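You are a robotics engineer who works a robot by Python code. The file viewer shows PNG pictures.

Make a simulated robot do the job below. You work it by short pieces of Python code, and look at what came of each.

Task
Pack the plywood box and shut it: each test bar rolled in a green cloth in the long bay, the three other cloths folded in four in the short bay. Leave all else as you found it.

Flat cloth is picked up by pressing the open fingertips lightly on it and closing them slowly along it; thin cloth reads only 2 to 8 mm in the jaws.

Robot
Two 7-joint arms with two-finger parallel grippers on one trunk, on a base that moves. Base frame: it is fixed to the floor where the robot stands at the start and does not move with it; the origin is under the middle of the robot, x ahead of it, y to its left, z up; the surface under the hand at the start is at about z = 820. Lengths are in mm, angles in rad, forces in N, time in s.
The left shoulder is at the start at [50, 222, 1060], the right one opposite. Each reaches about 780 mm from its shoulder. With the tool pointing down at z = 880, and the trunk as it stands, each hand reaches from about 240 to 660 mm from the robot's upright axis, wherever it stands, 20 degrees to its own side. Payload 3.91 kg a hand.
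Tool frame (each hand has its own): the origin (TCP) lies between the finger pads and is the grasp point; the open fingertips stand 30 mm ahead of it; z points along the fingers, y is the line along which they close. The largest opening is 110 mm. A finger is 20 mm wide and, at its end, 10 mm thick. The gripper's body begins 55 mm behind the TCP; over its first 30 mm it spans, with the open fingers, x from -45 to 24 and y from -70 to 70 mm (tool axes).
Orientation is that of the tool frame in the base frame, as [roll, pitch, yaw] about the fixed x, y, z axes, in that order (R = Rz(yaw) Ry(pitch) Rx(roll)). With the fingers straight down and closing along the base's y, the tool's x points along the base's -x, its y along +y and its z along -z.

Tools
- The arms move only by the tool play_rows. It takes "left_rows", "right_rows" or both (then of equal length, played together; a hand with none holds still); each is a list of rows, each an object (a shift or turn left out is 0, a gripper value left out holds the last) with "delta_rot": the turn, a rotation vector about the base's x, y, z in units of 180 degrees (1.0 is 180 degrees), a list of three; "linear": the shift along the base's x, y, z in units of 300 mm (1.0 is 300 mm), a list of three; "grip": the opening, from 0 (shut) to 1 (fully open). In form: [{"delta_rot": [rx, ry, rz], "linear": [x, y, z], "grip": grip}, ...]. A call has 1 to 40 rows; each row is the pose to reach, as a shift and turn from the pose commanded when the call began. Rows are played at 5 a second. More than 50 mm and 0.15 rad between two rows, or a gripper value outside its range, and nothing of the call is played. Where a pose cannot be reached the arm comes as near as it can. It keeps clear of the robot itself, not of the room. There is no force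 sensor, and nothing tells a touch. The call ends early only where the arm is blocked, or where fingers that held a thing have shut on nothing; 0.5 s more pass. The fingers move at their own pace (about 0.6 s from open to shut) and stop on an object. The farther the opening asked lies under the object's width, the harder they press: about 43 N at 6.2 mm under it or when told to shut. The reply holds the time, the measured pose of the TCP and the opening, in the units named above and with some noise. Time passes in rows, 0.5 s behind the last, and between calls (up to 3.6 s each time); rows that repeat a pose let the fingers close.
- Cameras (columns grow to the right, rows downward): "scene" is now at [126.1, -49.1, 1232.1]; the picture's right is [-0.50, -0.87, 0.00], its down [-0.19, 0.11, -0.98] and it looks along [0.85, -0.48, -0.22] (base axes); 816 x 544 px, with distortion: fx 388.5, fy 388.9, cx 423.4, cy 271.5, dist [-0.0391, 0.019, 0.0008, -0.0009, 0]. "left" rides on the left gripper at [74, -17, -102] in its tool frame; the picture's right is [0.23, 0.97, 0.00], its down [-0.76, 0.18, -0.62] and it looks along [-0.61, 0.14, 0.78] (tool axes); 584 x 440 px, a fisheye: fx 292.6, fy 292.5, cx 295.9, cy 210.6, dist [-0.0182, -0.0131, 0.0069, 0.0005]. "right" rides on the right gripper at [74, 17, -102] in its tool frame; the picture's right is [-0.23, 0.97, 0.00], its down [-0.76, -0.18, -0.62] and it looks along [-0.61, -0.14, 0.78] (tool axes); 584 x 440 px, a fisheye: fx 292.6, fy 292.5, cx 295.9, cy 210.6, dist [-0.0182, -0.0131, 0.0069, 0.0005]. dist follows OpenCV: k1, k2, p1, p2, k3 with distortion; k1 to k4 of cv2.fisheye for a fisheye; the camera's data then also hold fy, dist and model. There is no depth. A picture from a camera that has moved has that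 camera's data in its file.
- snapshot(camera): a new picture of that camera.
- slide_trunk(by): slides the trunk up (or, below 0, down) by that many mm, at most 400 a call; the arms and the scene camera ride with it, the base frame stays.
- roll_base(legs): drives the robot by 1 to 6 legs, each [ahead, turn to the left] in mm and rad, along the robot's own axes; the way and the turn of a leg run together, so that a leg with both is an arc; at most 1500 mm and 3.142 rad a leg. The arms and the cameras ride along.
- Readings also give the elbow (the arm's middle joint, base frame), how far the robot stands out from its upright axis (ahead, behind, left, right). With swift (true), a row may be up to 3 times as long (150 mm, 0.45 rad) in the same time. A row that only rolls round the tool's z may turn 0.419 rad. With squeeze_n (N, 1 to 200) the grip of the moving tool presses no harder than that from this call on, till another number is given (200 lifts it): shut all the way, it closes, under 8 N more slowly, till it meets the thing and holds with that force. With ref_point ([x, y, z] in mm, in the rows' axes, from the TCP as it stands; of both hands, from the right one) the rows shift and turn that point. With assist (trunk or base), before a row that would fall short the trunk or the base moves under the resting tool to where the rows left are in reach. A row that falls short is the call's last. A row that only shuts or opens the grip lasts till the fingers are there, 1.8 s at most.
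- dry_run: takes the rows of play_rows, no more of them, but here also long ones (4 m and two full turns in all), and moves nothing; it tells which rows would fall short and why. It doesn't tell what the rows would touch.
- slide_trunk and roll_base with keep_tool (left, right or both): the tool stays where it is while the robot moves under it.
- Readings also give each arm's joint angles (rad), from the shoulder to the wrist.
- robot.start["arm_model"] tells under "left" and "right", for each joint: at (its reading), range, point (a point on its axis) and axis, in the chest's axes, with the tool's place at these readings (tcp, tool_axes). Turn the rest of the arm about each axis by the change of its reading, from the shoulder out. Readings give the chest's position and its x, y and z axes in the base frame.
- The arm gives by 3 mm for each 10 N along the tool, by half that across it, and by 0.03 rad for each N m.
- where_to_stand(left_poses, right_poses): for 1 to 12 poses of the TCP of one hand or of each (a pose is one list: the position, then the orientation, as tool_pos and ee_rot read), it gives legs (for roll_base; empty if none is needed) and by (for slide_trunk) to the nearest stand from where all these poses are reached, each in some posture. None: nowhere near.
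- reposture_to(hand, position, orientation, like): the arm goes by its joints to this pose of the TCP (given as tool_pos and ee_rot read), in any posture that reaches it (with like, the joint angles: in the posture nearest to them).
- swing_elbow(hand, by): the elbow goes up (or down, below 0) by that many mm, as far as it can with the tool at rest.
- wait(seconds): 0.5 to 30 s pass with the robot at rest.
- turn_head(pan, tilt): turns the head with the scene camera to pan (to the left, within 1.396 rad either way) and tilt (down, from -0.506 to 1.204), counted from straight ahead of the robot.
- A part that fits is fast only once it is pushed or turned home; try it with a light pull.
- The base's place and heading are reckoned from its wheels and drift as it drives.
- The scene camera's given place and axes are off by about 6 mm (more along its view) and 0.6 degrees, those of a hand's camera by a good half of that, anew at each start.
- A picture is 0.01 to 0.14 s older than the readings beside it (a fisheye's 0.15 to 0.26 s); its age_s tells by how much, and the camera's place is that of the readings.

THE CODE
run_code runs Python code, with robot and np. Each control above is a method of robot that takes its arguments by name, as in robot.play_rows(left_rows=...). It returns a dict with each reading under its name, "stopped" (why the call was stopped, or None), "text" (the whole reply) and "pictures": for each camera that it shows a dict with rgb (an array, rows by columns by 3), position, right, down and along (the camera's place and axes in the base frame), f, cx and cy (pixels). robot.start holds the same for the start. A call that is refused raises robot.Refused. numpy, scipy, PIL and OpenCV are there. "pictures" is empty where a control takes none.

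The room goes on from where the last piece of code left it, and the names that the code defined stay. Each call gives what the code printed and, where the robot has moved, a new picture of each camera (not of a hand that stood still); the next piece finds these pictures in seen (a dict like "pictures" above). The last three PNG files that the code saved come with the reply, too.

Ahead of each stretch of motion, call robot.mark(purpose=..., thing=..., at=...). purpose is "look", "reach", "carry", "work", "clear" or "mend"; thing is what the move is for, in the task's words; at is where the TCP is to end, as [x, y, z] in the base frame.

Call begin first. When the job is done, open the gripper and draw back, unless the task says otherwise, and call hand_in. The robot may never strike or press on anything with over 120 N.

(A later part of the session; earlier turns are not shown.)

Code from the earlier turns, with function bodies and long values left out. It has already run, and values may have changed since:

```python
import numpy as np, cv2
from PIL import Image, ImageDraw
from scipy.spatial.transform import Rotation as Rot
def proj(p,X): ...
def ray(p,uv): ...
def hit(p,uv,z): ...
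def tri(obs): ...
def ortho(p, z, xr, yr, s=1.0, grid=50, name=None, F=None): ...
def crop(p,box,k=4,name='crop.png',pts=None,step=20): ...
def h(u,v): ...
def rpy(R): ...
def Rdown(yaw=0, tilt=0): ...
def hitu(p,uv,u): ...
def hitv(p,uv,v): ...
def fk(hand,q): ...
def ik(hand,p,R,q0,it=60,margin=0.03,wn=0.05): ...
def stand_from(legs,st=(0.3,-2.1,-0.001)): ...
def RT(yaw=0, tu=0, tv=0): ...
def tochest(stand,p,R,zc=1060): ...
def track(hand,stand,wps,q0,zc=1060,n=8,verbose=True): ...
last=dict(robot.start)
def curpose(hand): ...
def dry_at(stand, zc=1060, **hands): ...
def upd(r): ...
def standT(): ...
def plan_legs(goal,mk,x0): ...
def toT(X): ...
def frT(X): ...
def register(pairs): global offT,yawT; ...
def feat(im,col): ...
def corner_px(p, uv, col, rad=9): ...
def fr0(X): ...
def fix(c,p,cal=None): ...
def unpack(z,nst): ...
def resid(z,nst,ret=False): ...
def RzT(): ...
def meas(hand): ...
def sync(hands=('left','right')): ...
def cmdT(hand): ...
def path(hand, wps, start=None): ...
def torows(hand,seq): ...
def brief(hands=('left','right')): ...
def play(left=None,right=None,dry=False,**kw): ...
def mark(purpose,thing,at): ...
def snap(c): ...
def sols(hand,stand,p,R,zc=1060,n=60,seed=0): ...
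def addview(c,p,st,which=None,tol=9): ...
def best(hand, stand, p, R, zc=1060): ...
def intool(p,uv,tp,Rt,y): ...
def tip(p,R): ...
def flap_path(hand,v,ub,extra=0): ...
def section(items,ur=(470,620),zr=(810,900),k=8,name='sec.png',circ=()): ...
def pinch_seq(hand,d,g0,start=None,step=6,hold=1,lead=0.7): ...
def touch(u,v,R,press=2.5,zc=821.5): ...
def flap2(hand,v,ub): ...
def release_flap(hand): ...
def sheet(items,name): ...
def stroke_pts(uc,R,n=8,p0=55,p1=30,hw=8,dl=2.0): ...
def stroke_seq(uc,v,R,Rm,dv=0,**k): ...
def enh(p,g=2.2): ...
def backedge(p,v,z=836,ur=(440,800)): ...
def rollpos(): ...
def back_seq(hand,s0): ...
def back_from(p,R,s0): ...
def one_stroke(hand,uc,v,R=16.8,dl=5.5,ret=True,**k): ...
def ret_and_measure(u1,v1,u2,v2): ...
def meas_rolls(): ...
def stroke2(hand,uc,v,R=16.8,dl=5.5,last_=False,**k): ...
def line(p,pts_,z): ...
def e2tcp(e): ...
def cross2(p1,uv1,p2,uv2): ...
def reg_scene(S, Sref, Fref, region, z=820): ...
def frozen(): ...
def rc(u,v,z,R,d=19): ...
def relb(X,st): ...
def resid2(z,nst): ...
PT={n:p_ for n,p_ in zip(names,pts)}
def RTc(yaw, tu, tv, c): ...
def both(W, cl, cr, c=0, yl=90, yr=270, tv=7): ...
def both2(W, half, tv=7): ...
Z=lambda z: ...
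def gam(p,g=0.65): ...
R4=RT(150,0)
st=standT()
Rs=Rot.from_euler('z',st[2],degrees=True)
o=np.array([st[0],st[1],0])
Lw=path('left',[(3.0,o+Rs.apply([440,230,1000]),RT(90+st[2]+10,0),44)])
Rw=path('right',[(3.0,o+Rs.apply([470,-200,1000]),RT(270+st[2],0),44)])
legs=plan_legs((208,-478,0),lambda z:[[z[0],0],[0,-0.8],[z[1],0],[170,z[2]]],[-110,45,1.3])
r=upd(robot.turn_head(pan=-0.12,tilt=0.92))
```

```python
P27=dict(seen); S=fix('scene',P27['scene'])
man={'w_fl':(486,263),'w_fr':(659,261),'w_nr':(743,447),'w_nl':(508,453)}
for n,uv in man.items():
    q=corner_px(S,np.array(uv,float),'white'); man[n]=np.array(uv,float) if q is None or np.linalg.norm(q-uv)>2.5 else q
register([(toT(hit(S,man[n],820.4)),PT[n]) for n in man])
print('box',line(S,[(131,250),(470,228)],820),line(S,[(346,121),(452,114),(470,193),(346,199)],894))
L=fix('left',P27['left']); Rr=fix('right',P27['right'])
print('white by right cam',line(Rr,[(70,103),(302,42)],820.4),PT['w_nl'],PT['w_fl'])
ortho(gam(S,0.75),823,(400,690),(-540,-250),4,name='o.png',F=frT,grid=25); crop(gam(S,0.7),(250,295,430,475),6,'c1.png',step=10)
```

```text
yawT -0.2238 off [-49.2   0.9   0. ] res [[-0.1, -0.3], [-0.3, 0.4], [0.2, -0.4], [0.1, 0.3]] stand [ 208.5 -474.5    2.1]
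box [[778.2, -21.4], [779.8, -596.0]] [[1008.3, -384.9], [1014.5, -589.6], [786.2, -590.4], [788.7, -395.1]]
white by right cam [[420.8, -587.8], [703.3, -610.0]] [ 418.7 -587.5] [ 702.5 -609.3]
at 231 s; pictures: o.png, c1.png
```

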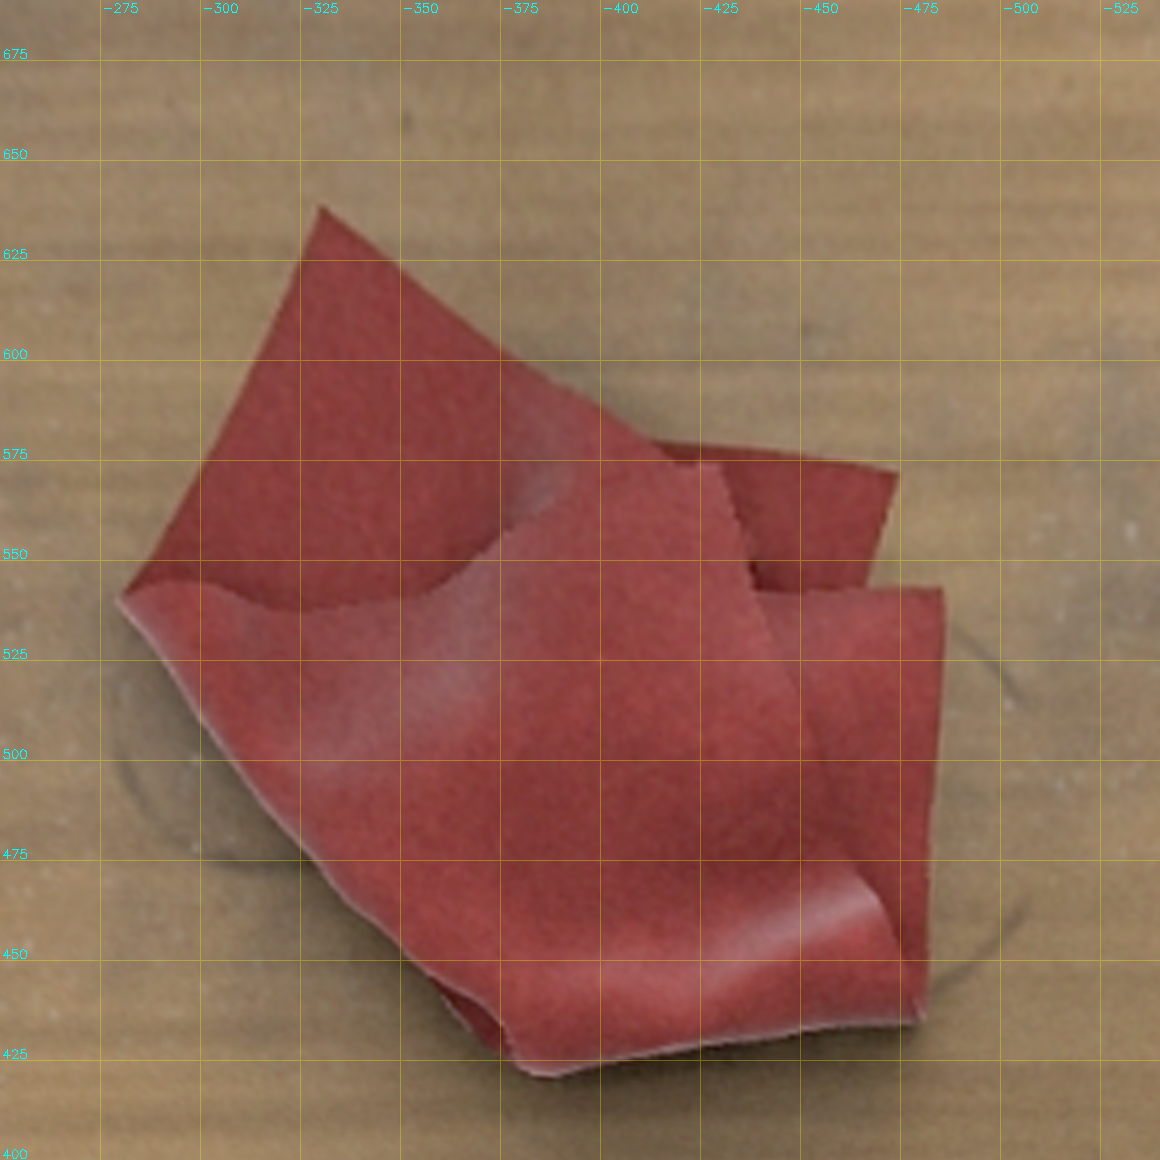

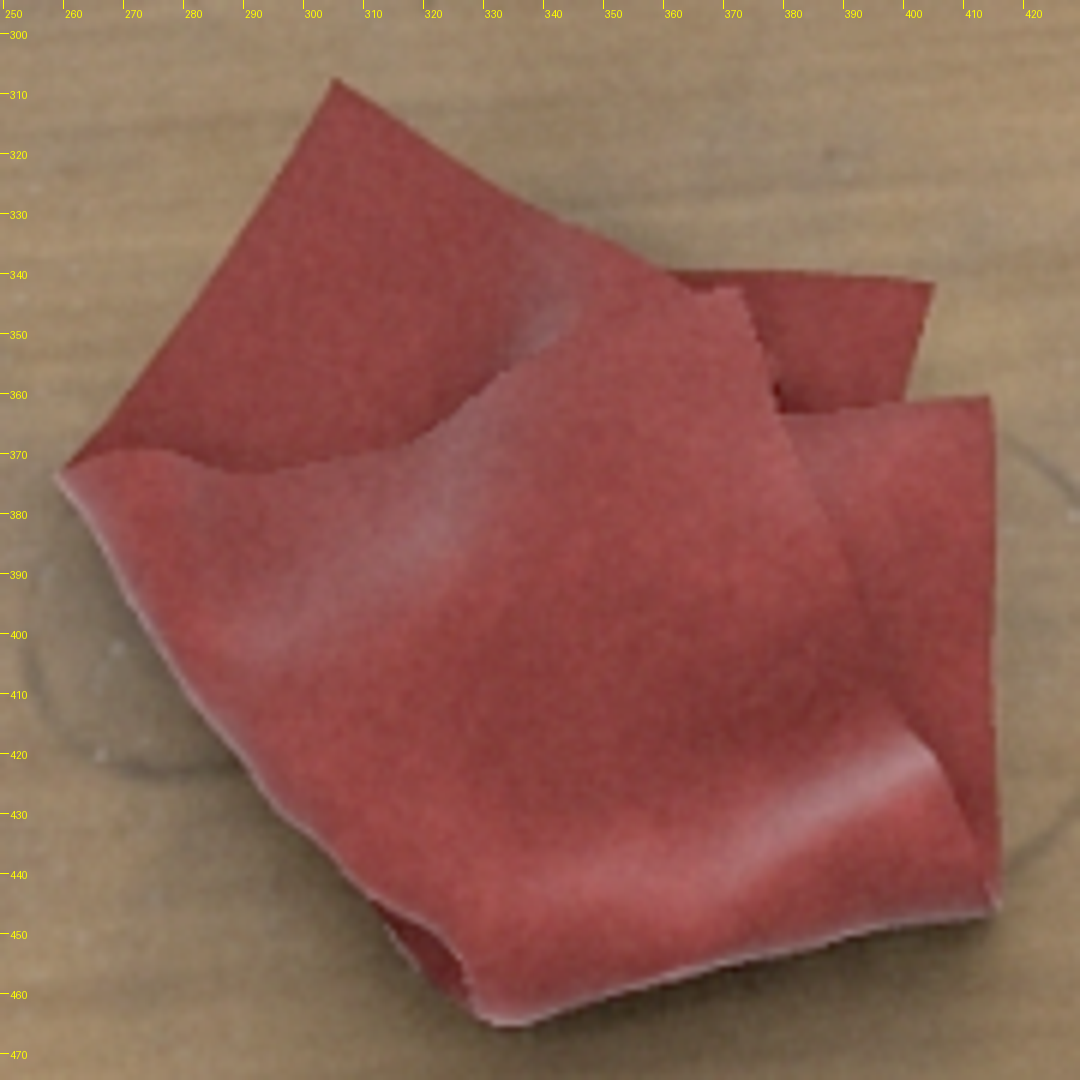

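```python
RA=RTc(90,0,-5,-35.7); pa=touch(605,-333,RA,press=3.0)
Lw=path('left',[(2.0,pa+Z(22),RA,30),(2.6,pa,None,30)])
Lw+=[Lw[-1]]+pinch_seq('left',[0,0,0],30,start=Lw[-1][:2])
RB=RT(180,0)
Rw=path('right',[(3.6,tip([590,-560,900],RB),RB,34)])
mark('mend','red cloth',pa)
r=play(left=Lw,right=Rw)
assert 1<last['left_opening']<6
RA2=RTc(90,0,-5,-10)
Lw=path('left',[(1.8,tip([612,-235,850],RA2),RA2,0)])
mark('mend','red cloth',Lw[-1][0])
r=play(left=Lw)
```

```text
!! None {"left joints allow a turn about the tool's z of": [1.92, -4.189], "right joints allow a turn about the tool's z of": [1.571, -4.363]}
left T [ 607.3 -331.6  852.6] off [ 0.7 -0.8  3.3] rot 0.005 open 2.8 q [1.36, 0.646, -1.834, 1.766, -1.747, 1.183, -1.072] elbow [ 489.2  -80.3 1143. ]
right T [ 589.4 -560.6  929.9] off [-0.6 -0.6 -0.1] rot 0.007 open 34.4 q [1.758, 0.515, -2.07, 1.969, -1.574, 1.131, 1.447] elbow [ 538.1 -817.8 1241. ]
t 234.4 chest z 1200.8 stand [ 208.5 -474.5    1.9]
!! None {"left joints allow a turn about the tool's z of": [2.094, -3.84]}
left T [ 612.5 -232.4  879.9] off [-0.  0.  0.] rot 0.006 open 2.8 q [1.417, 0.944, -1.817, 1.838, -1.696, 1.18, -0.873] elbow [ 431.4  -15.5 1167. ]
t 236.6 chest z 1200.6 stand [ 208.5 -474.5    2.1]
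at 237 s; pictures: scene, right, left
```

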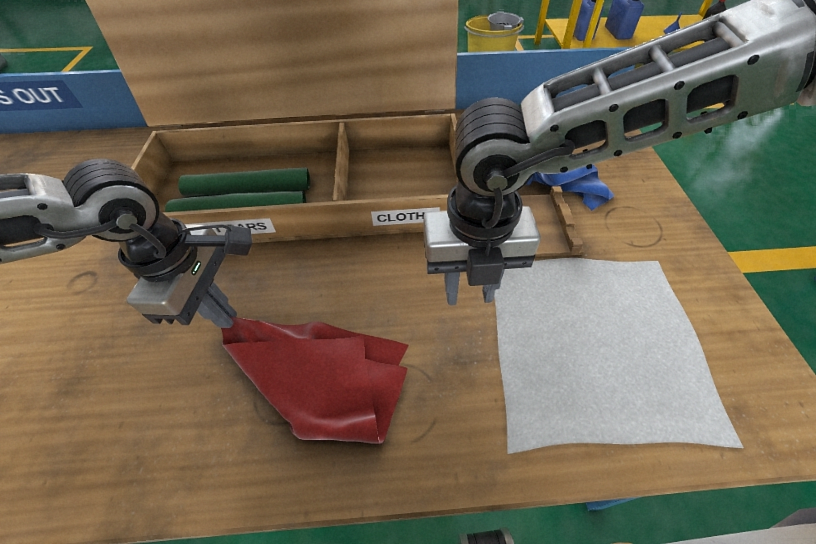

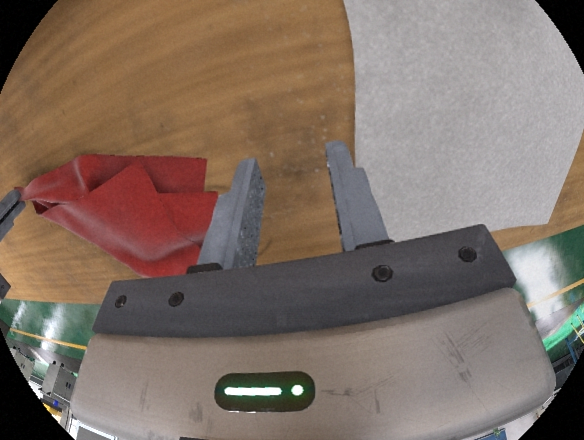

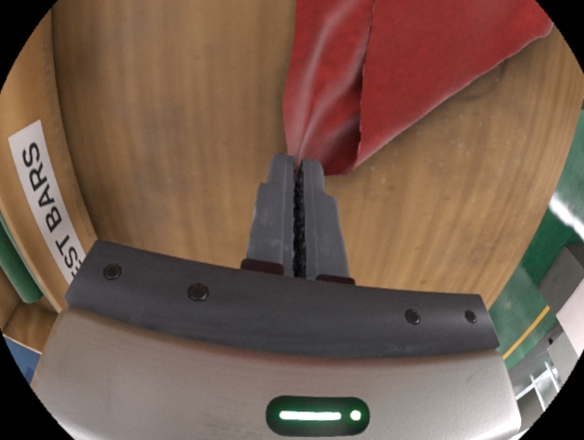

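```python
P28=dict(seen); S=fix('scene',P28['scene']); Rr=fix('right',P28['right'])
a1=ortho(gam(S,0.75),822,(440,660),(-510,-310),4,F=frT,grid=25); a2=ortho(gam(Rr,0.75),822,(440,660),(-510,-310),4,F=frT,grid=25)
Image.fromarray(np.hstack([a1,a2])).save('o.png')
```

```text
at 237 s; pictures: o.png
```

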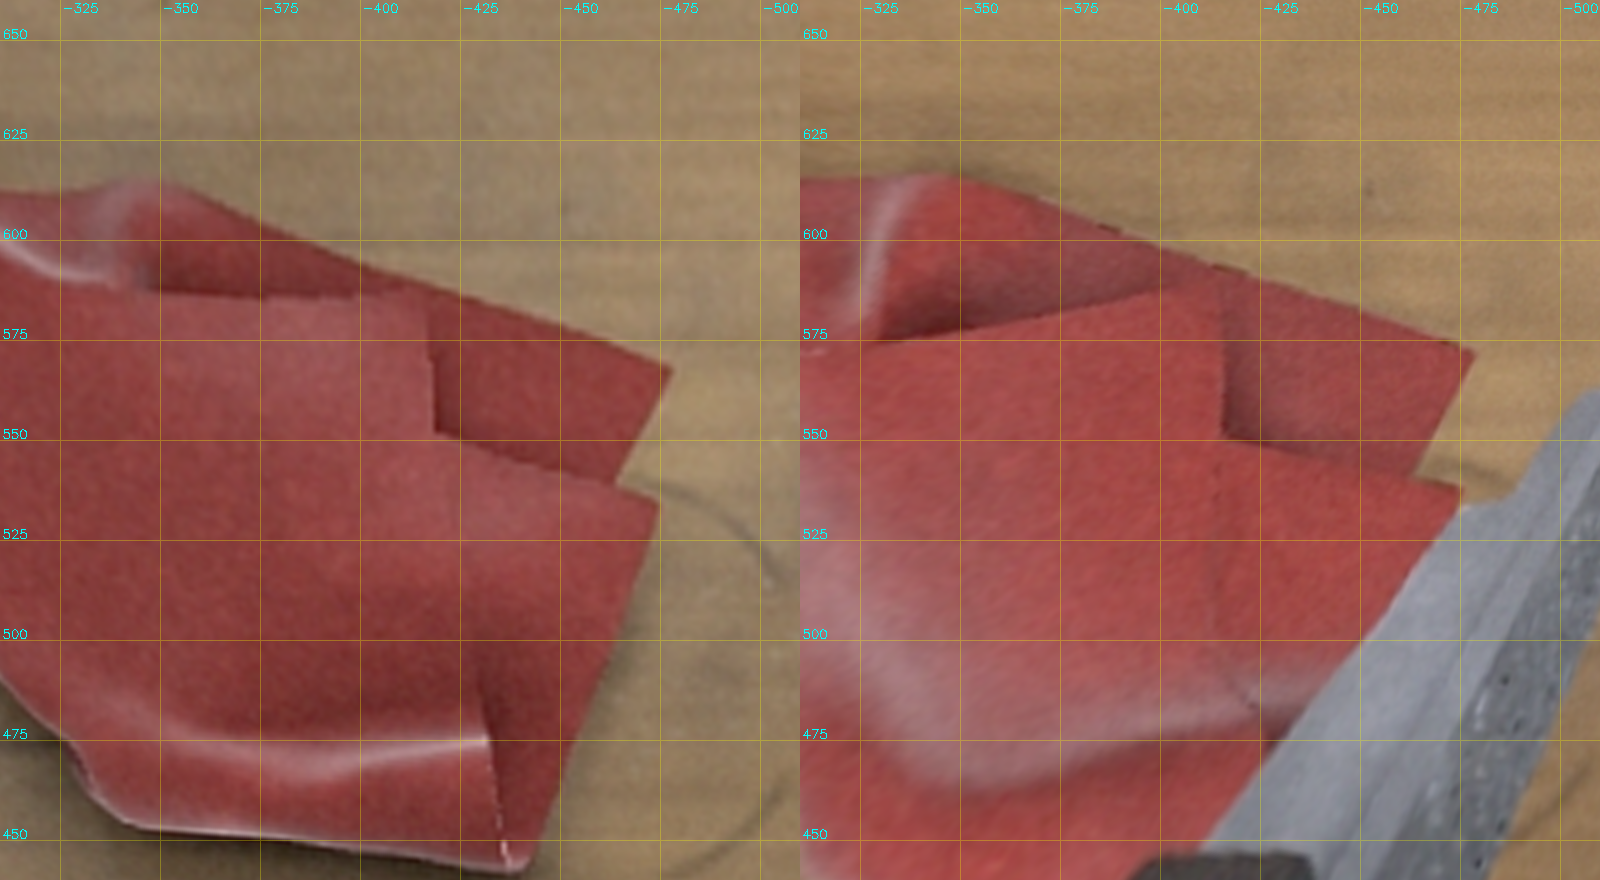

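```python
RB=RT(180-18,0); pb=touch(564.5,-446,RB,press=3.0)
Rw=path('right',[(1.4,pb+Z(22),RB,32),(2.0,pb,None,32)])
Rw+=[Rw[-1]]+pinch_seq('right',[0,0,0],32,start=Rw[-1][:2],step=6.6)
mark('mend','red cloth',pb)
r=play(right=Rw)
```

```text
!! None {"right joints allow a turn about the tool's z of": [1.047, -4.887]}
right T [ 565.  -444.5  852. ] off [0.5 1.5 3.5] rot 0.009 open 2.2 q [1.541, 0.103, -2.075, 1.689, -1.676, 1.063, 1.972] elbow [ 566.4 -698.6 1182. ]
t 241.6 chest z 1200.3 stand [ 208.5 -474.5    2.1]
at 242 s; pictures: scene, right
```

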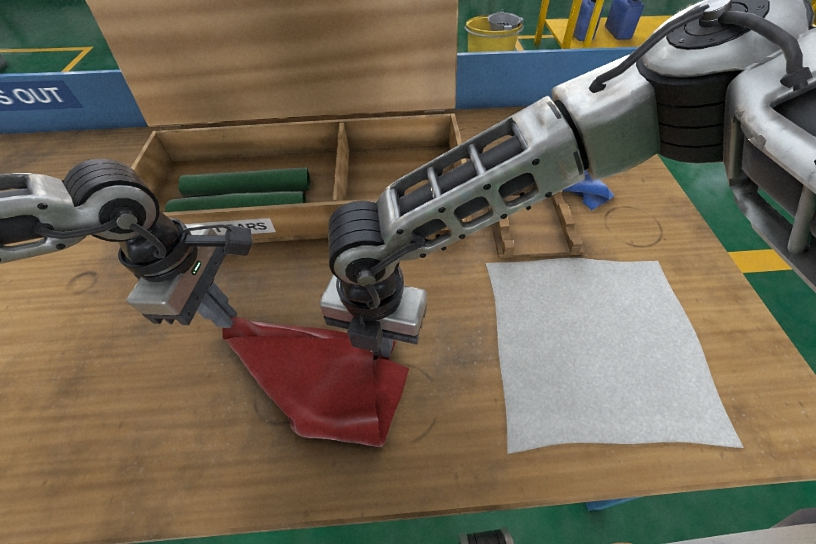

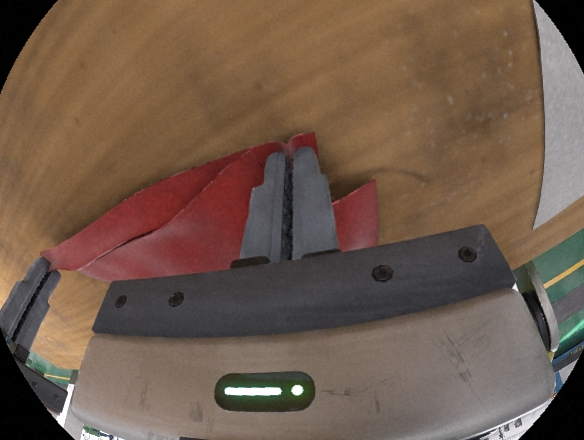

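```python
def pair(W,yl,yr,tvl=-6,tvr=0):
    # W: (t, middle of the tips, angle, half spacing, tu, opening[, 'stop'])
    out={}
    for hand,yaw,sg,tv in(('left',yl,1,tvl),('right',yr,-1,tvr)):
        wp=[]
        for w in W:
            R=RTc(yaw,w[4],tv,w[2]); a=np.radians(w[2]); o=sg*w[3]*np.array([-np.sin(a),np.cos(a),0])
            wp.append((w[0],tip(np.array(w[1],float)+o,R),R,w[5])+tuple(w[6:]))
        out[hand]=path(hand,wp)
    return out
up=pair([(1.2,(565,-355,915),-8,105,0,0),(3.0,(490,-400,1092),0,106,0,0)],90,180)
play(dry=True,**up)
mark('mend','red cloth',up['left'][-1][0])
r=play(**up)
```

```text
left 15 rows, max step 31 mm 0.021 rad
right 15 rows, max step 29 mm 0.039 rad
DRY: every row is in reach
!! None {"left joints allow a turn about the tool's z of": [2.793, -3.316], "right joints allow a turn about the tool's z of": [2.094, -4.887]}
left T [ 489.5 -290.8 1122. ] off [-0.5  0.1  0.2] rot 0.006 open 2.8 q [1.916, 1.033, -1.468, 2.354, -1.14, 1.623, -0.246] elbow [ 402.3   -0.6 1260. ]
right T [ 489.5 -506.2 1121.9] off [-0.5 -0.2 -0.1] rot 0.003 open 2.2 q [2.066, 0.429, -1.609, 2.155, -1.1, 1.468, 1.728] elbow [ 518.1 -792.6 1332. ]
t 244.9 chest z 1200.3 stand [ 208.5 -474.5    2.1]
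at 245 s; pictures: scene, right, left
```

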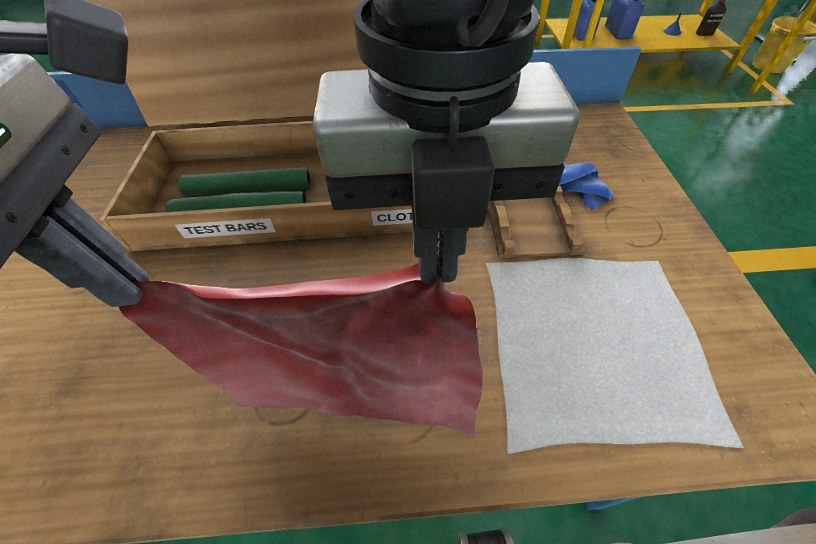

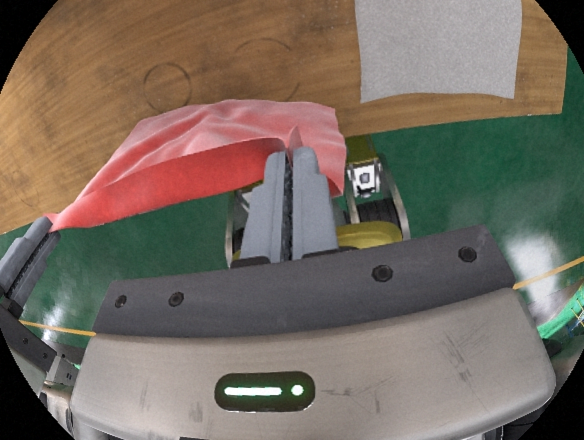

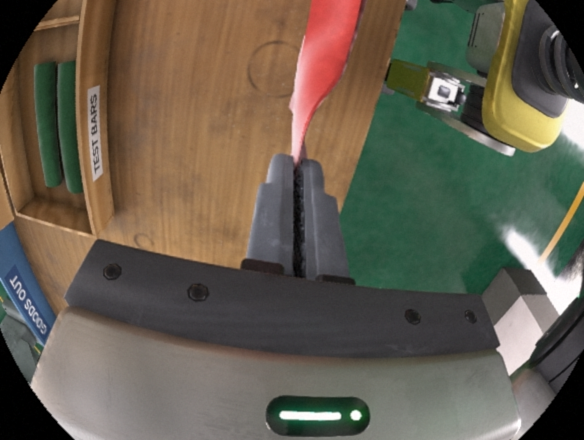

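```python
lay=pair([(0.6,(467,-400,1088),3,106,0,0),(1.2,(484,-400,1064),5,106,0,0),(2.4,(604,-400,942),6,106,-5,0),(3.6,(722,-400,832),7,106,0,0),(4.0,(728,-400,820.5),7,106,0,0)],90,180)
def unpinch(hand,seq,d,g1=30):
    p,R,_=seq[-1]; d=np.array(d,float); out=[]
    for g in np.linspace(9,g1,4): out.append((p+d*(g-2)/2,R,float(g)))
    return out
a7=np.radians(7)
for hand,d_ in(('left',[np.cos(a7),np.sin(a7),0]),('right',[np.sin(a7),-np.cos(a7),0])):
    lay[hand]+=unpinch(hand,lay[hand],d_); p,R,g=lay[hand][-1]; lay[hand]+=[(p,R,g),(p+Z(8),R,g),(p+Z(25),R,g)]
mark('mend','red cloth',lay['left'][-1][0])
r=play(**lay)
RL=RT(90,0,-7); RR=RT(270,0,7)
Lw=path('left',[(3.2,tip([640,-250,905],RL),RL,42)]); Rw=path('right',[(3.2,tip([640,-560,905],RT(262,0,7)),RT(262,0,7),42)])
mark('reach','red cloth',Lw[-1][0])
r=play(left=Lw,right=Rw)
```

```text
!! None {"left joints allow a turn about the tool's z of": [2.094, -3.665], "right joints allow a turn about the tool's z of": [2.269, -3.665]}
left T [ 728.2 -290.   875.6] off [-0.4  0.   0.3] rot 0.002 open 30.5 q [1.407, 0.55, -1.77, 1.283, -1.552, 1.182, -0.756] elbow [ 506.9 -103.9 1154. ]
right T [ 742.4 -519.4  875.4] off [-0.2 -0.3 -0.1] rot 0.004 open 30.2 q [1.473, 0.19, -1.909, 1.075, -1.482, 1.208, 0.801] elbow [ 563.7 -722.8 1165. ]
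t 252.2 chest z 1200.9 stand [ 208.5 -474.5    1.9]
!! None {"left joints allow a turn about the tool's z of": [2.269, -3.665], "right joints allow a turn about the tool's z of": [3.142, -2.793]}
left T [ 640.2 -246.5  934.8] off [ 0.2 -0.2  0. ] rot 0.004 open 42.3 q [1.522, 0.909, -1.756, 1.799, -1.573, 1.265, -0.723] elbow [ 442.2  -22.3 1185. ]
right T [ 639.4 -563.9  935. ] off [-0.6 -0.2  0.2] rot 0.004 open 42.0 q [1.632, 0.604, -1.899, 1.808, -1.548, 1.159, -0.213] elbow [ 529.9 -840.2 1208. ]
t 255.8 chest z 1198.8 stand [ 208.5 -474.5    1.9]
at 256 s; pictures: scene, right, left
```

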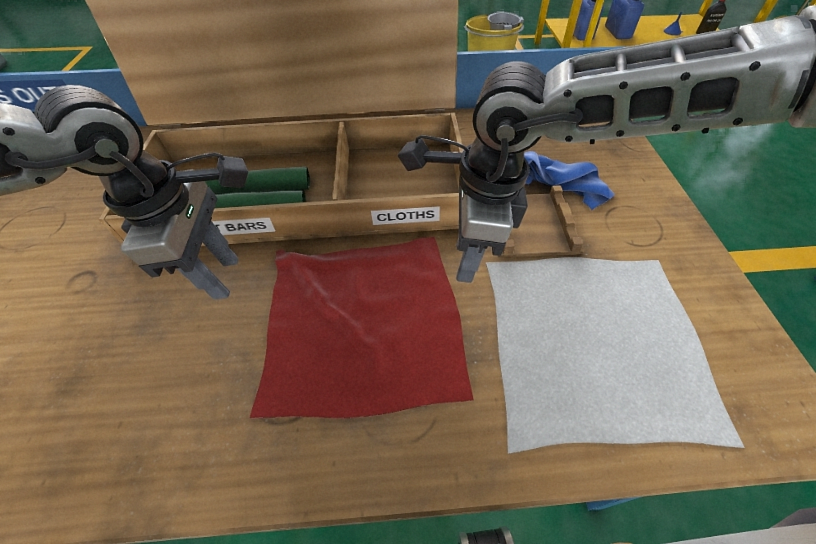

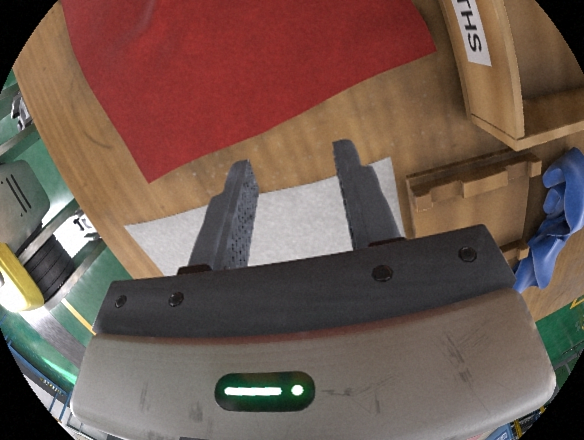

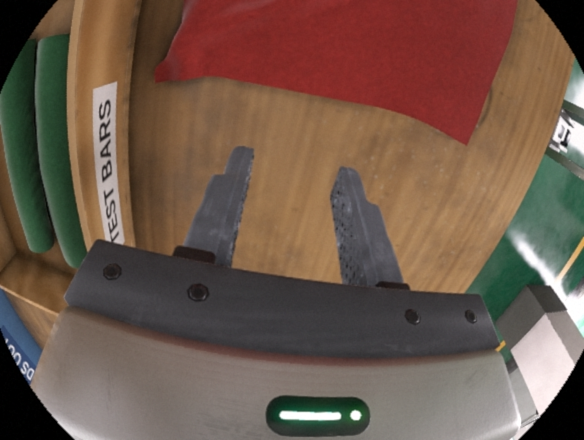

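```python
P29=dict(seen); S=fix('scene',P29['scene']); L=fix('left',P29['left'])
a1=ortho(gam(S,0.75),821.5,(460,790),(-570,-240),2.4,F=frT,grid=25); a2=ortho(gam(L,0.75),821.5,(460,790),(-570,-240),2.4,F=frT,grid=25)
Image.fromarray(np.hstack([a1,a2])).save('o.png')
```

```text
at 256 s; pictures: o.png
```

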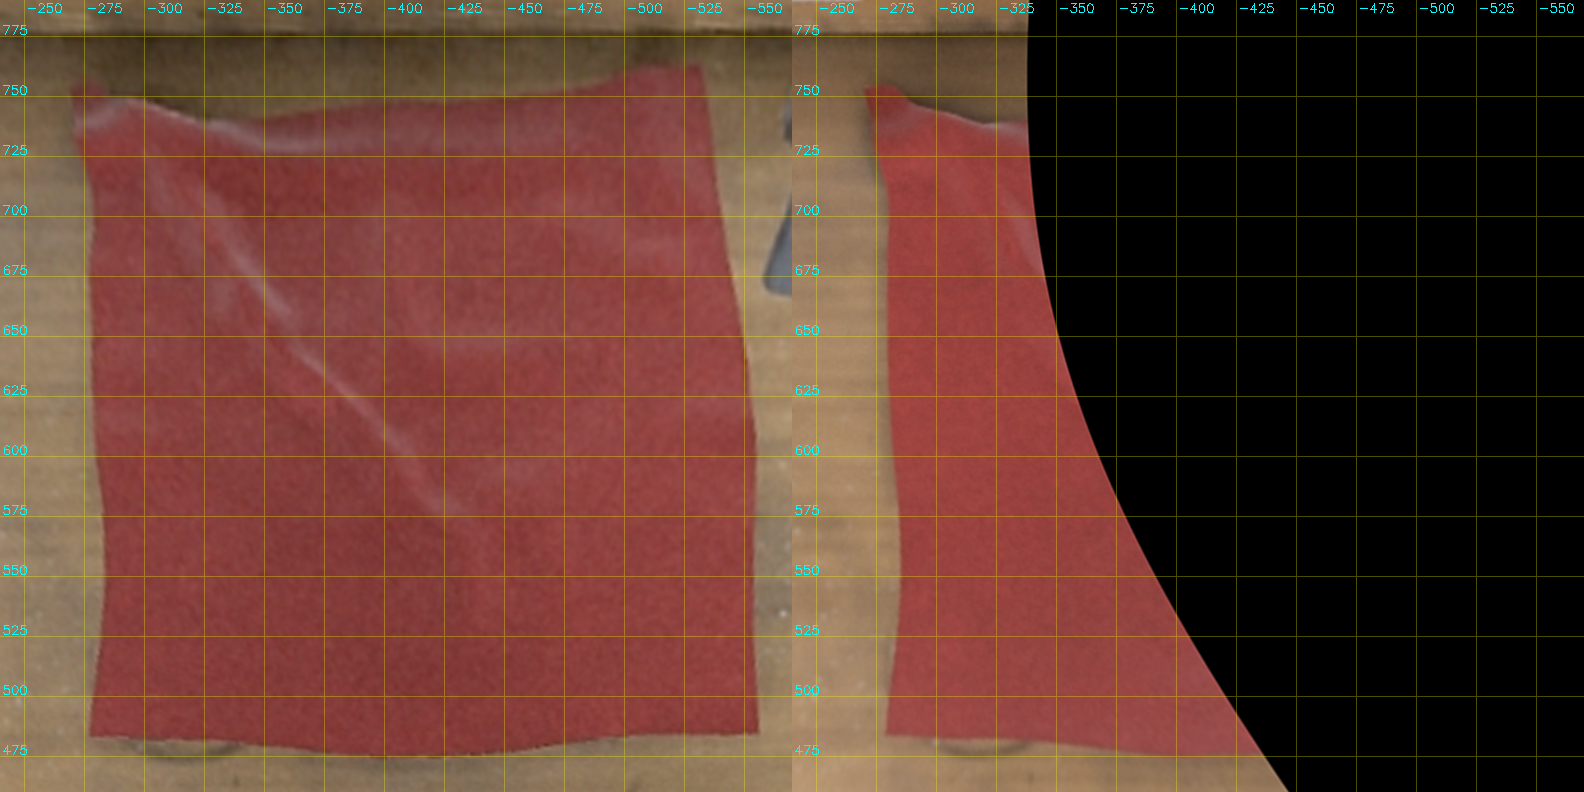

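```python
def mid_pinch(cl,cr,tv=7,g=42,t0=1.4,press=3.0,zc=821.5,step=6):
    c=np.degrees(np.arctan2(cr[0]-cl[0],cl[1]-cr[1])); out={}
    for hand,yaw,sg,q in(('left',90,-1,cl),('right',270,1,cr)):
        R=RTc(yaw,0,sg*tv,c); p=touch(q[0],q[1],R,press=press,zc=zc)
        W=path(hand,[(t0,p+Z(22),R,g),(t0+0.6,p,None,g)]); out[hand]=W+[W[-1]]+pinch_seq(hand,[0,0,0],g,start=W[-1][:2],step=step)
    return out
mp=mid_pinch((620,-311),(622,-521),t0=1.2)
mark('reach','red cloth',mp['left'][-1][0])
r=play(**mp)
assert 1<last['left_opening']<5 and 1<last['right_opening']<5
a=-60; d=np.array([np.cos(np.radians(a)),np.sin(np.radians(a)),0]); c0=np.array([617,-471,0.])
up=both2([(0.8,(620,-422,880),-8,0,0),(2.8,c0+Z(965),a,3,0)],105)
mark('work','red cloth',up['left'][-1][0])
r=play(**up)
```

```text
!! None {"left joints allow a turn about the tool's z of": [2.443, -3.491], "right joints allow a turn about the tool's z of": [3.316, -2.618]}
left T [ 620.3 -307.6  852.7] off [ 0.4 -0.3  3.2] rot 0.004 open 3.1 q [1.372, 0.73, -1.843, 1.77, -1.749, 1.105, -0.518] elbow [ 474.4  -60.1 1148. ]
right T [ 622.3 -524.3  852.5] off [0.3 0.3 3. ] rot 0.006 open 2.2 q [1.47, 0.445, -1.976, 1.707, -1.709, 1.023, -0.237] elbow [ 546.8 -797.4 1164. ]
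t 265.5 chest z 1199.3 stand [ 208.5 -474.5    2.1]
!! None {"left joints allow a turn about the tool's z of": [1.222, -4.712], "right joints allow a turn about the tool's z of": [1.745, -4.189]}
left T [ 710.3 -415.6  994.4] off [ 0.  -0.2 -0.3] rot 0.003 open 2.0 q [1.574, 0.293, -1.634, 1.271, -1.421, 1.477, -1.681] elbow [ 540.6 -175.2 1199. ]
right T [ 521.8 -523.7  995. ] off [-0.3  0.3  0.3] rot 0.005 open 2.2 q [1.78, 0.469, -1.826, 2.262, -1.656, 1.346, 1.309] elbow [ 542.1 -803.6 1251. ]
t 268.8 chest z 1199.3 stand [ 208.5 -474.5    2.1]
at 269 s; pictures: scene, right, left
```

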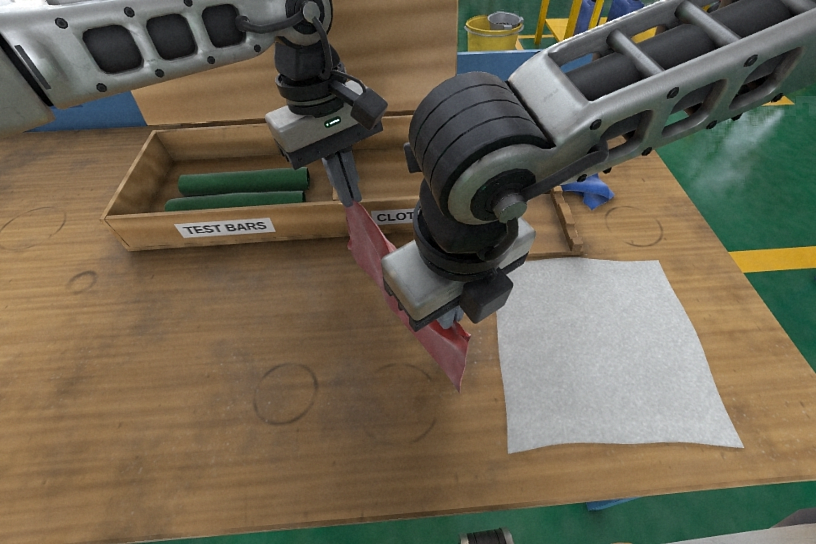

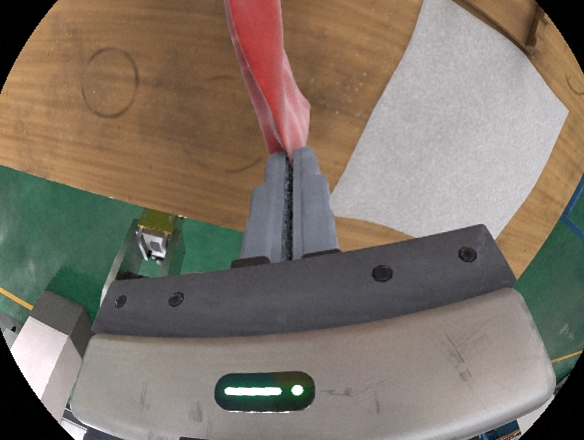

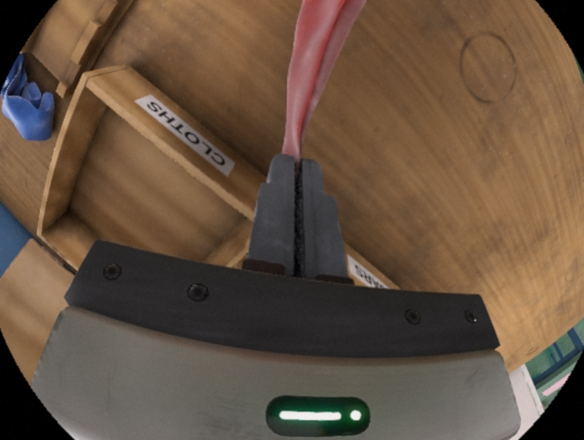

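```python
lay=both2([(0.8,c0-26*d+Z(941),a,6,0),(1.6,c0-84*d+Z(882),a,10,0),(2.6,c0-146*d+Z(829),a,15,0,'stop'),(2.8,c0-146*d+Z(829),a,15,14,'stop'),(3.2,c0-152*d+Z(833),a,15,40),(4.0,c0-146*d+Z(875),a,5,34)],107.5)
mark('work','red cloth',lay['left'][12][0])
r=play(**lay)
```

```text
!! None {"left joints allow a turn about the tool's z of": [1.222, -4.712], "right joints allow a turn about the tool's z of": [1.571, -4.712]}
left T [ 638.3 -286.5  904.5] off [-0.6  0.2 -0.2] rot 0.003 open 34.2 q [1.443, 0.778, -1.752, 1.724, -1.571, 1.248, -1.714] elbow [ 468.8  -49.  1167. ]
right T [ 446.3 -397.6  904.8] off [-0.2  0.2  0.1] rot 0.005 open 34.4 q [1.47, -0.103, -1.885, 1.988, -1.908, 1.436, 1.667] elbow [ 558.5 -636.8 1164. ]
t 279.4 chest z 1199.3 stand [ 208.5 -474.5    2.1]
at 279 s; pictures: scene, right, left
```

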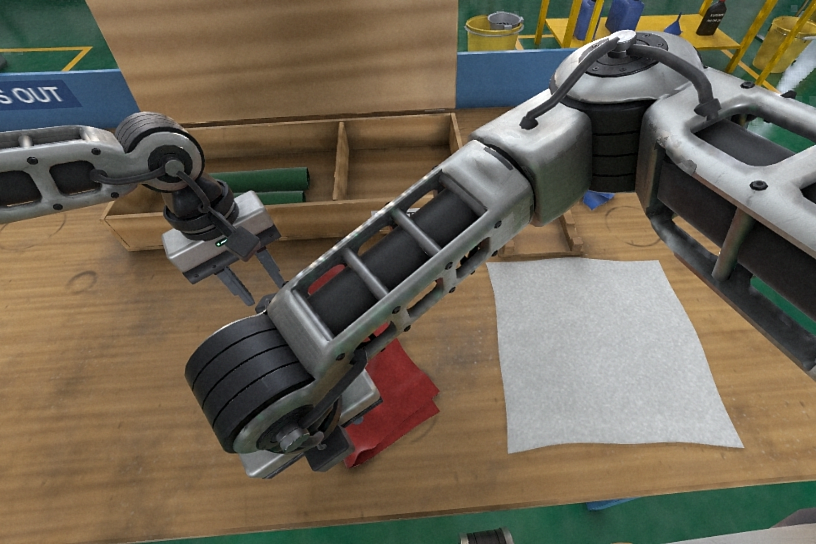

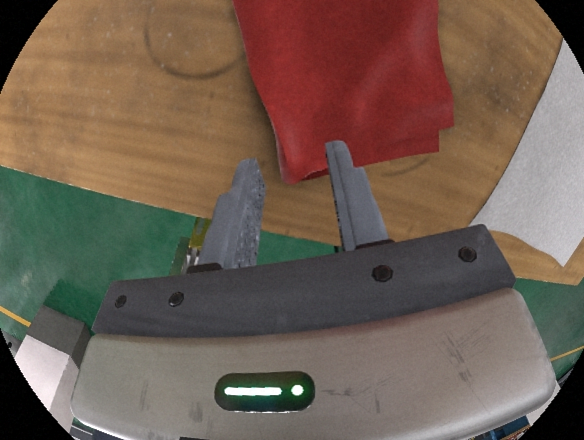

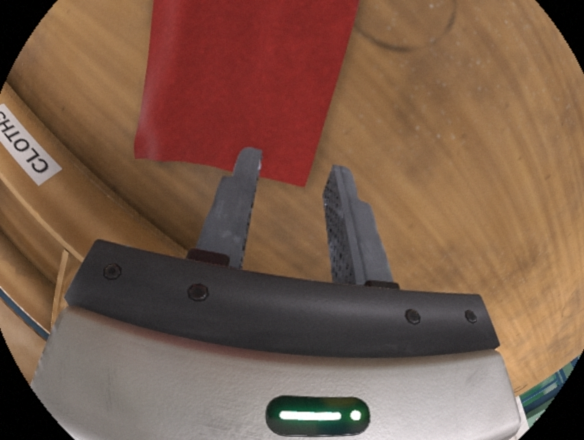

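```python
P30=dict(seen); Rr=fix('right',P30['right']); L=fix('left',P30['left'])
a1=ortho(gam(Rr,0.75),823,(390,750),(-560,-240),2.4,F=frT,grid=25); a2=ortho(gam(L,0.75),823,(390,750),(-560,-240),2.4,F=frT,grid=25)
Image.fromarray(np.hstack([a1,a2])).save('o.png'); crop(gam(Rr),(220,0,480,200),5,'c1.png')
```

```text
at 279 s; pictures: o.png, c1.png
```

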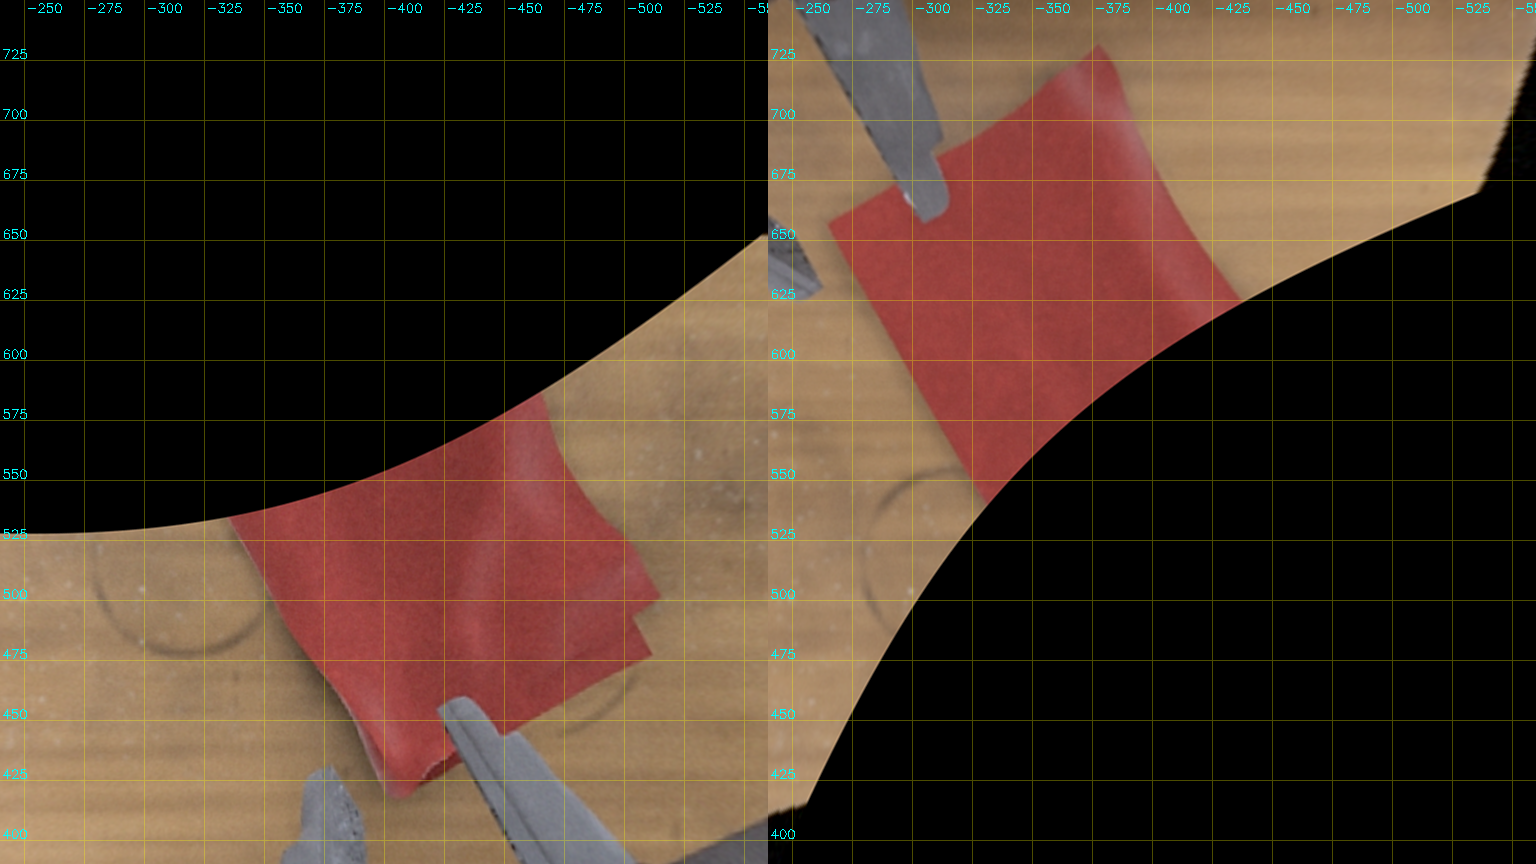

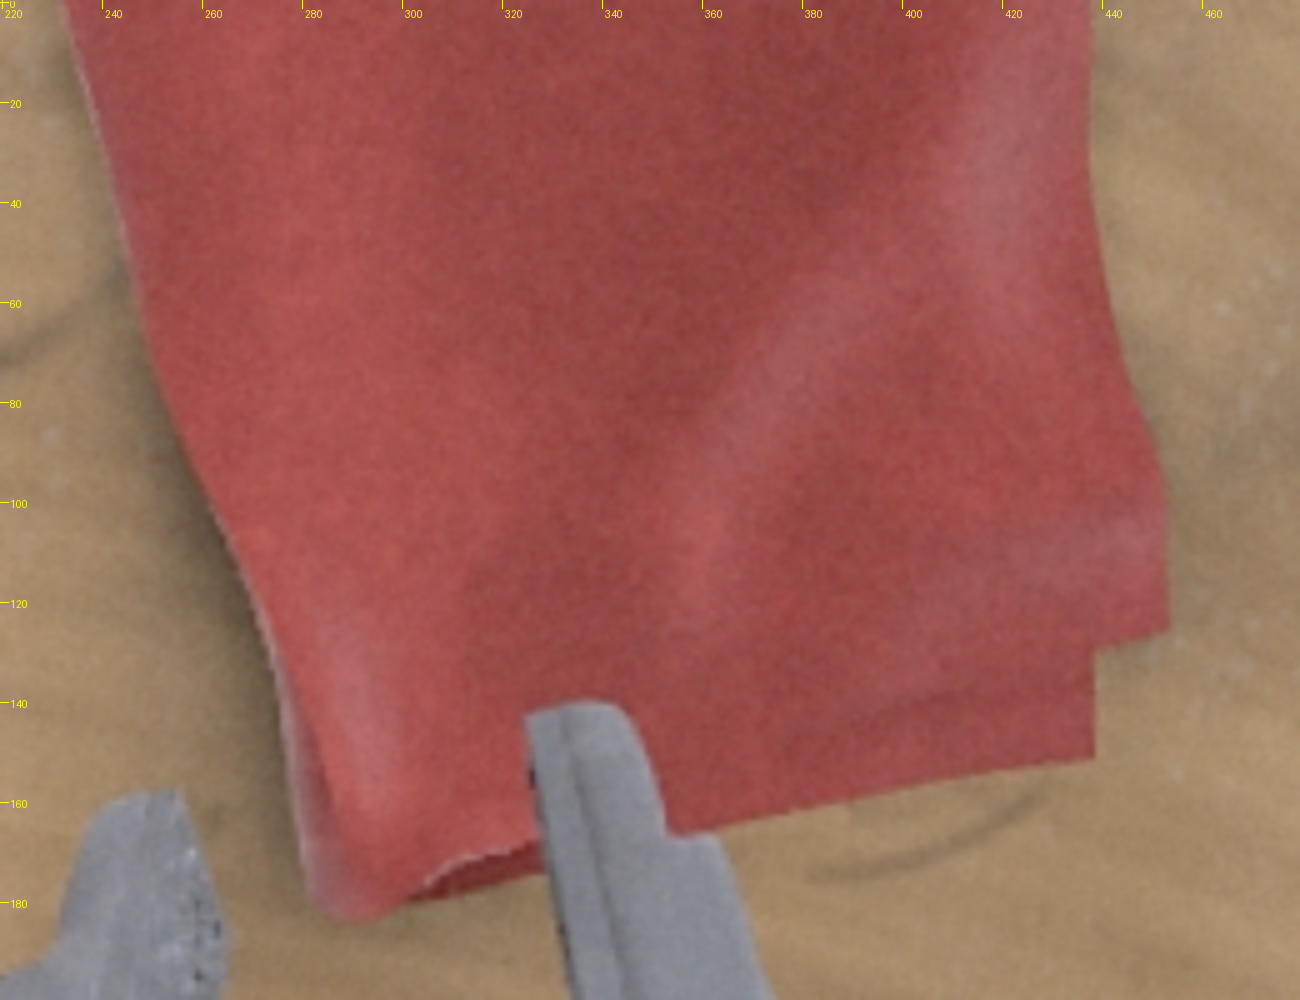

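```python
def duo(W):
    # W: (t, middle of the tips, angle, half spacing, outward lean, tu, opening[, 'stop']); sampled finely so the pair turns as one
    return_={}
    for hand,yaw,sg in(('left',90,-1),('right',270,1)):
        wp=[]
        for w in W:
            R=RTc(yaw,w[5],sg*w[4],w[2]); a_=np.radians(w[2]); o=-sg*w[3]*np.array([-np.sin(a_),np.cos(a_),0])
            wp.append((w[0],tip(np.array(w[1],float)+o,R),R,w[6])+tuple(w[7:]))
        return_[hand]=path(hand,wp)
    return return_
CAMBOX=np.array([[x,y,z] for (x,z) in((88.6,-134),(108.6,-124),(94,-101),(74,-112)) for y in(-18,18)],float)
def hull_pts(hand):
    sg=-1 if hand=='left' else 1
    P=[CAMBOX+[0,sg*19,0],[[x,y,z] for x in(-45,24) for y in np.linspace(-70,70,8) for z in(-55,-100)],[[54*np.cos(t),54*np.sin(t),z] for t in np.linspace(0,6.28,16) for z in(-125,-190,-240)],[[x,y,z] for x in(-10,10) for y in(-30,0,30) for z in(30,0,-30)]]
    return np.vstack(P)
from scipy.spatial.distance import cdist
def gap(left,right):
    n=max(len(left),len(right)); g=[]
    for i in range(n):
        (p,R,_),(q,Q,_)=left[min(i,len(left)-1)],right[min(i,len(right)-1)]
        g.append(cdist(p+hull_pts('left')@R.T,q+hull_pts('right')@Q.T).min())
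    return round(min(g),1),int(np.argmin(g))
cc=np.array([569.5,-389,0]); a2=30
hv=duo([(1.0,(552,-360,885),-35,107,8,2,38),(2.0,(562,-378,888),-2,100,12,0,38),(3.6,cc+Z(872),a2,60,22,0,38)])
print(gap(**hv))
mark('reach','red cloth',hv['left'][-1][0])
r=play(**hv)
```

```text
(np.float64(34.0), 17)
!! None {"left joints allow a turn about the tool's z of": [3.665, -2.793], "right joints allow a turn about the tool's z of": [4.363, -2.094]}
left T [ 533.8 -327.2  900.1] off [-0.   0.1  0.3] rot 0.005 open 37.2 q [1.241, 1.033, -1.726, 2.302, -2.107, 0.991, 0.284] elbow [ 402.3   -0.6 1142. ]
right T [ 605.2 -450.9  899.8] off [ 0.  -0.2 -0. ] rot 0.002 open 37.5 q [1.459, 0.365, -1.836, 1.62, -1.386, 1.012, -0.899] elbow [ 553.9 -774.2 1163. ]
t 283.4 chest z 1200.0 stand [ 208.5 -474.5    2.1]
at 283 s; pictures: scene, right, left
```

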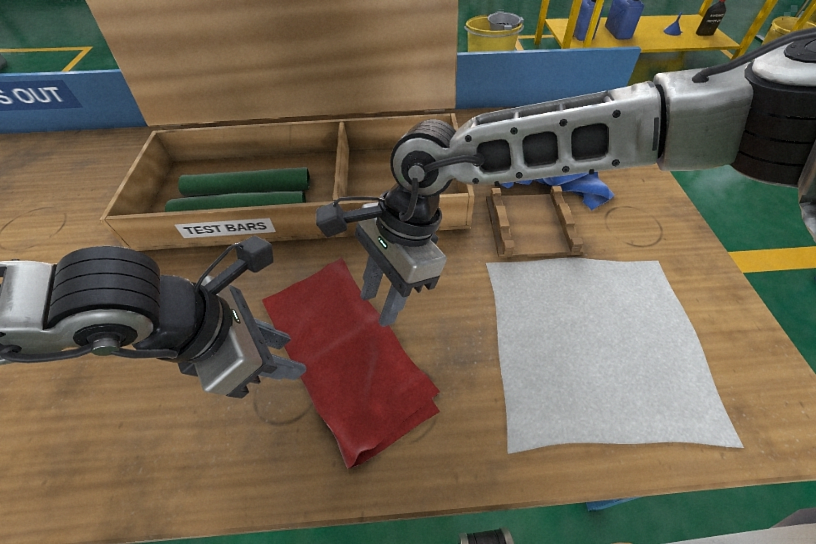

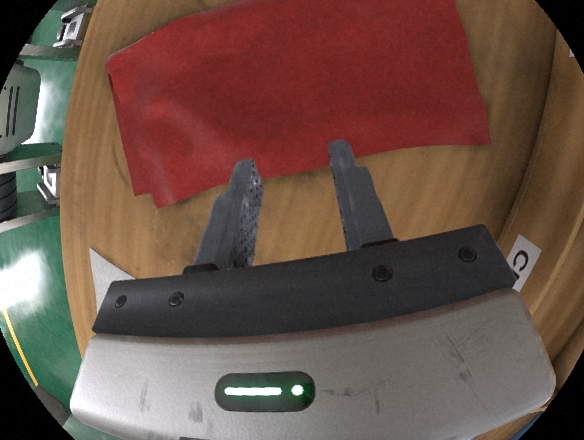

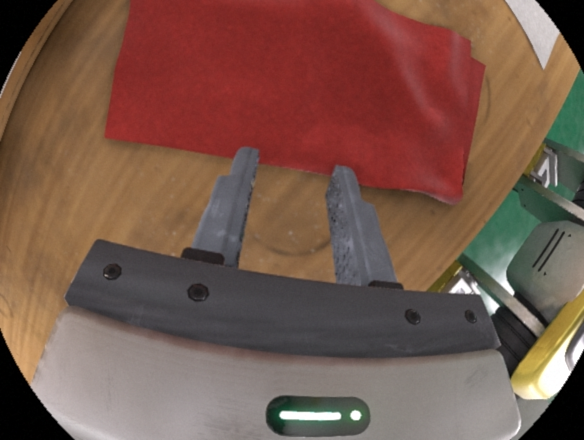

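```python
P31=dict(seen); S=fix('scene',P31['scene']); Rr=fix('right',P31['right']); L=fix('left',P31['left'])
def Fc(c,a):
    Rz=Rot.from_euler('z',a,degrees=True).as_matrix(); return lambda X:frT(np.asarray(X,float)@Rz.T+[c[0],c[1],0])
ims=[ortho(gam(p,0.75),823,(-160,160),(-100,100),2.6,F=Fc(cc,a2),grid=20) for p in(L,S,Rr)]
Image.fromarray(np.hstack(ims)).save('o.png')
S27=fix('scene',P27['scene']); ortho(S27,894,(750,1040),(-630,-340),3,F=frT,grid=20,name='o2.png')
def RP(yaw,tu,tv,c=0):
    return (Rot.from_euler('z',c,degrees=True)*Rot.from_euler('y',-tu,degrees=True)*Rot.from_euler('x',tv,degrees=True)).as_matrix()@RT(yaw)
def duo(W):
    out={}
    for hand,yaw,sg in(('left',90,-1),('right',270,1)):
        wp=[]
        for w in W:
            R=RP(yaw,w[5],sg*w[4],w[2]); a_=np.radians(w[2]); o=-sg*w[3]*np.array([-np.sin(a_),np.cos(a_),0])
            wp.append((w[0],tip(np.array(w[1],float)+o,R),R,w[6])+tuple(w[7:]))
        out[hand]=path(hand,wp)
    return out
vb=-484
test=duo([(1,cc+Z(822),a2,44.5,25,0,0),(2.4,(600,-410,960),22,44.5,25,5,0),(4,(790,-470,1030),5,44.5,25,30,0),(5.4,(975,vb,975),0,44.5,25,56,0),(5.8,(955,vb,950),0,44.5,25,50,0),(6.6,(895,vb,893),0,44.5,25,31,0),(7.8,(835,vb,847),0,44.5,25,11,0)])
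print(gap(**test)); play(dry=True,**test);
```

```text
(np.float64(19.0), 6)
left 39 rows, max step 36 mm 0.090 rad
right 39 rows, max step 34 mm 0.090 rad
DRY: every row is in reach
at 283 s; pictures: scene, o.png, o2.png
```

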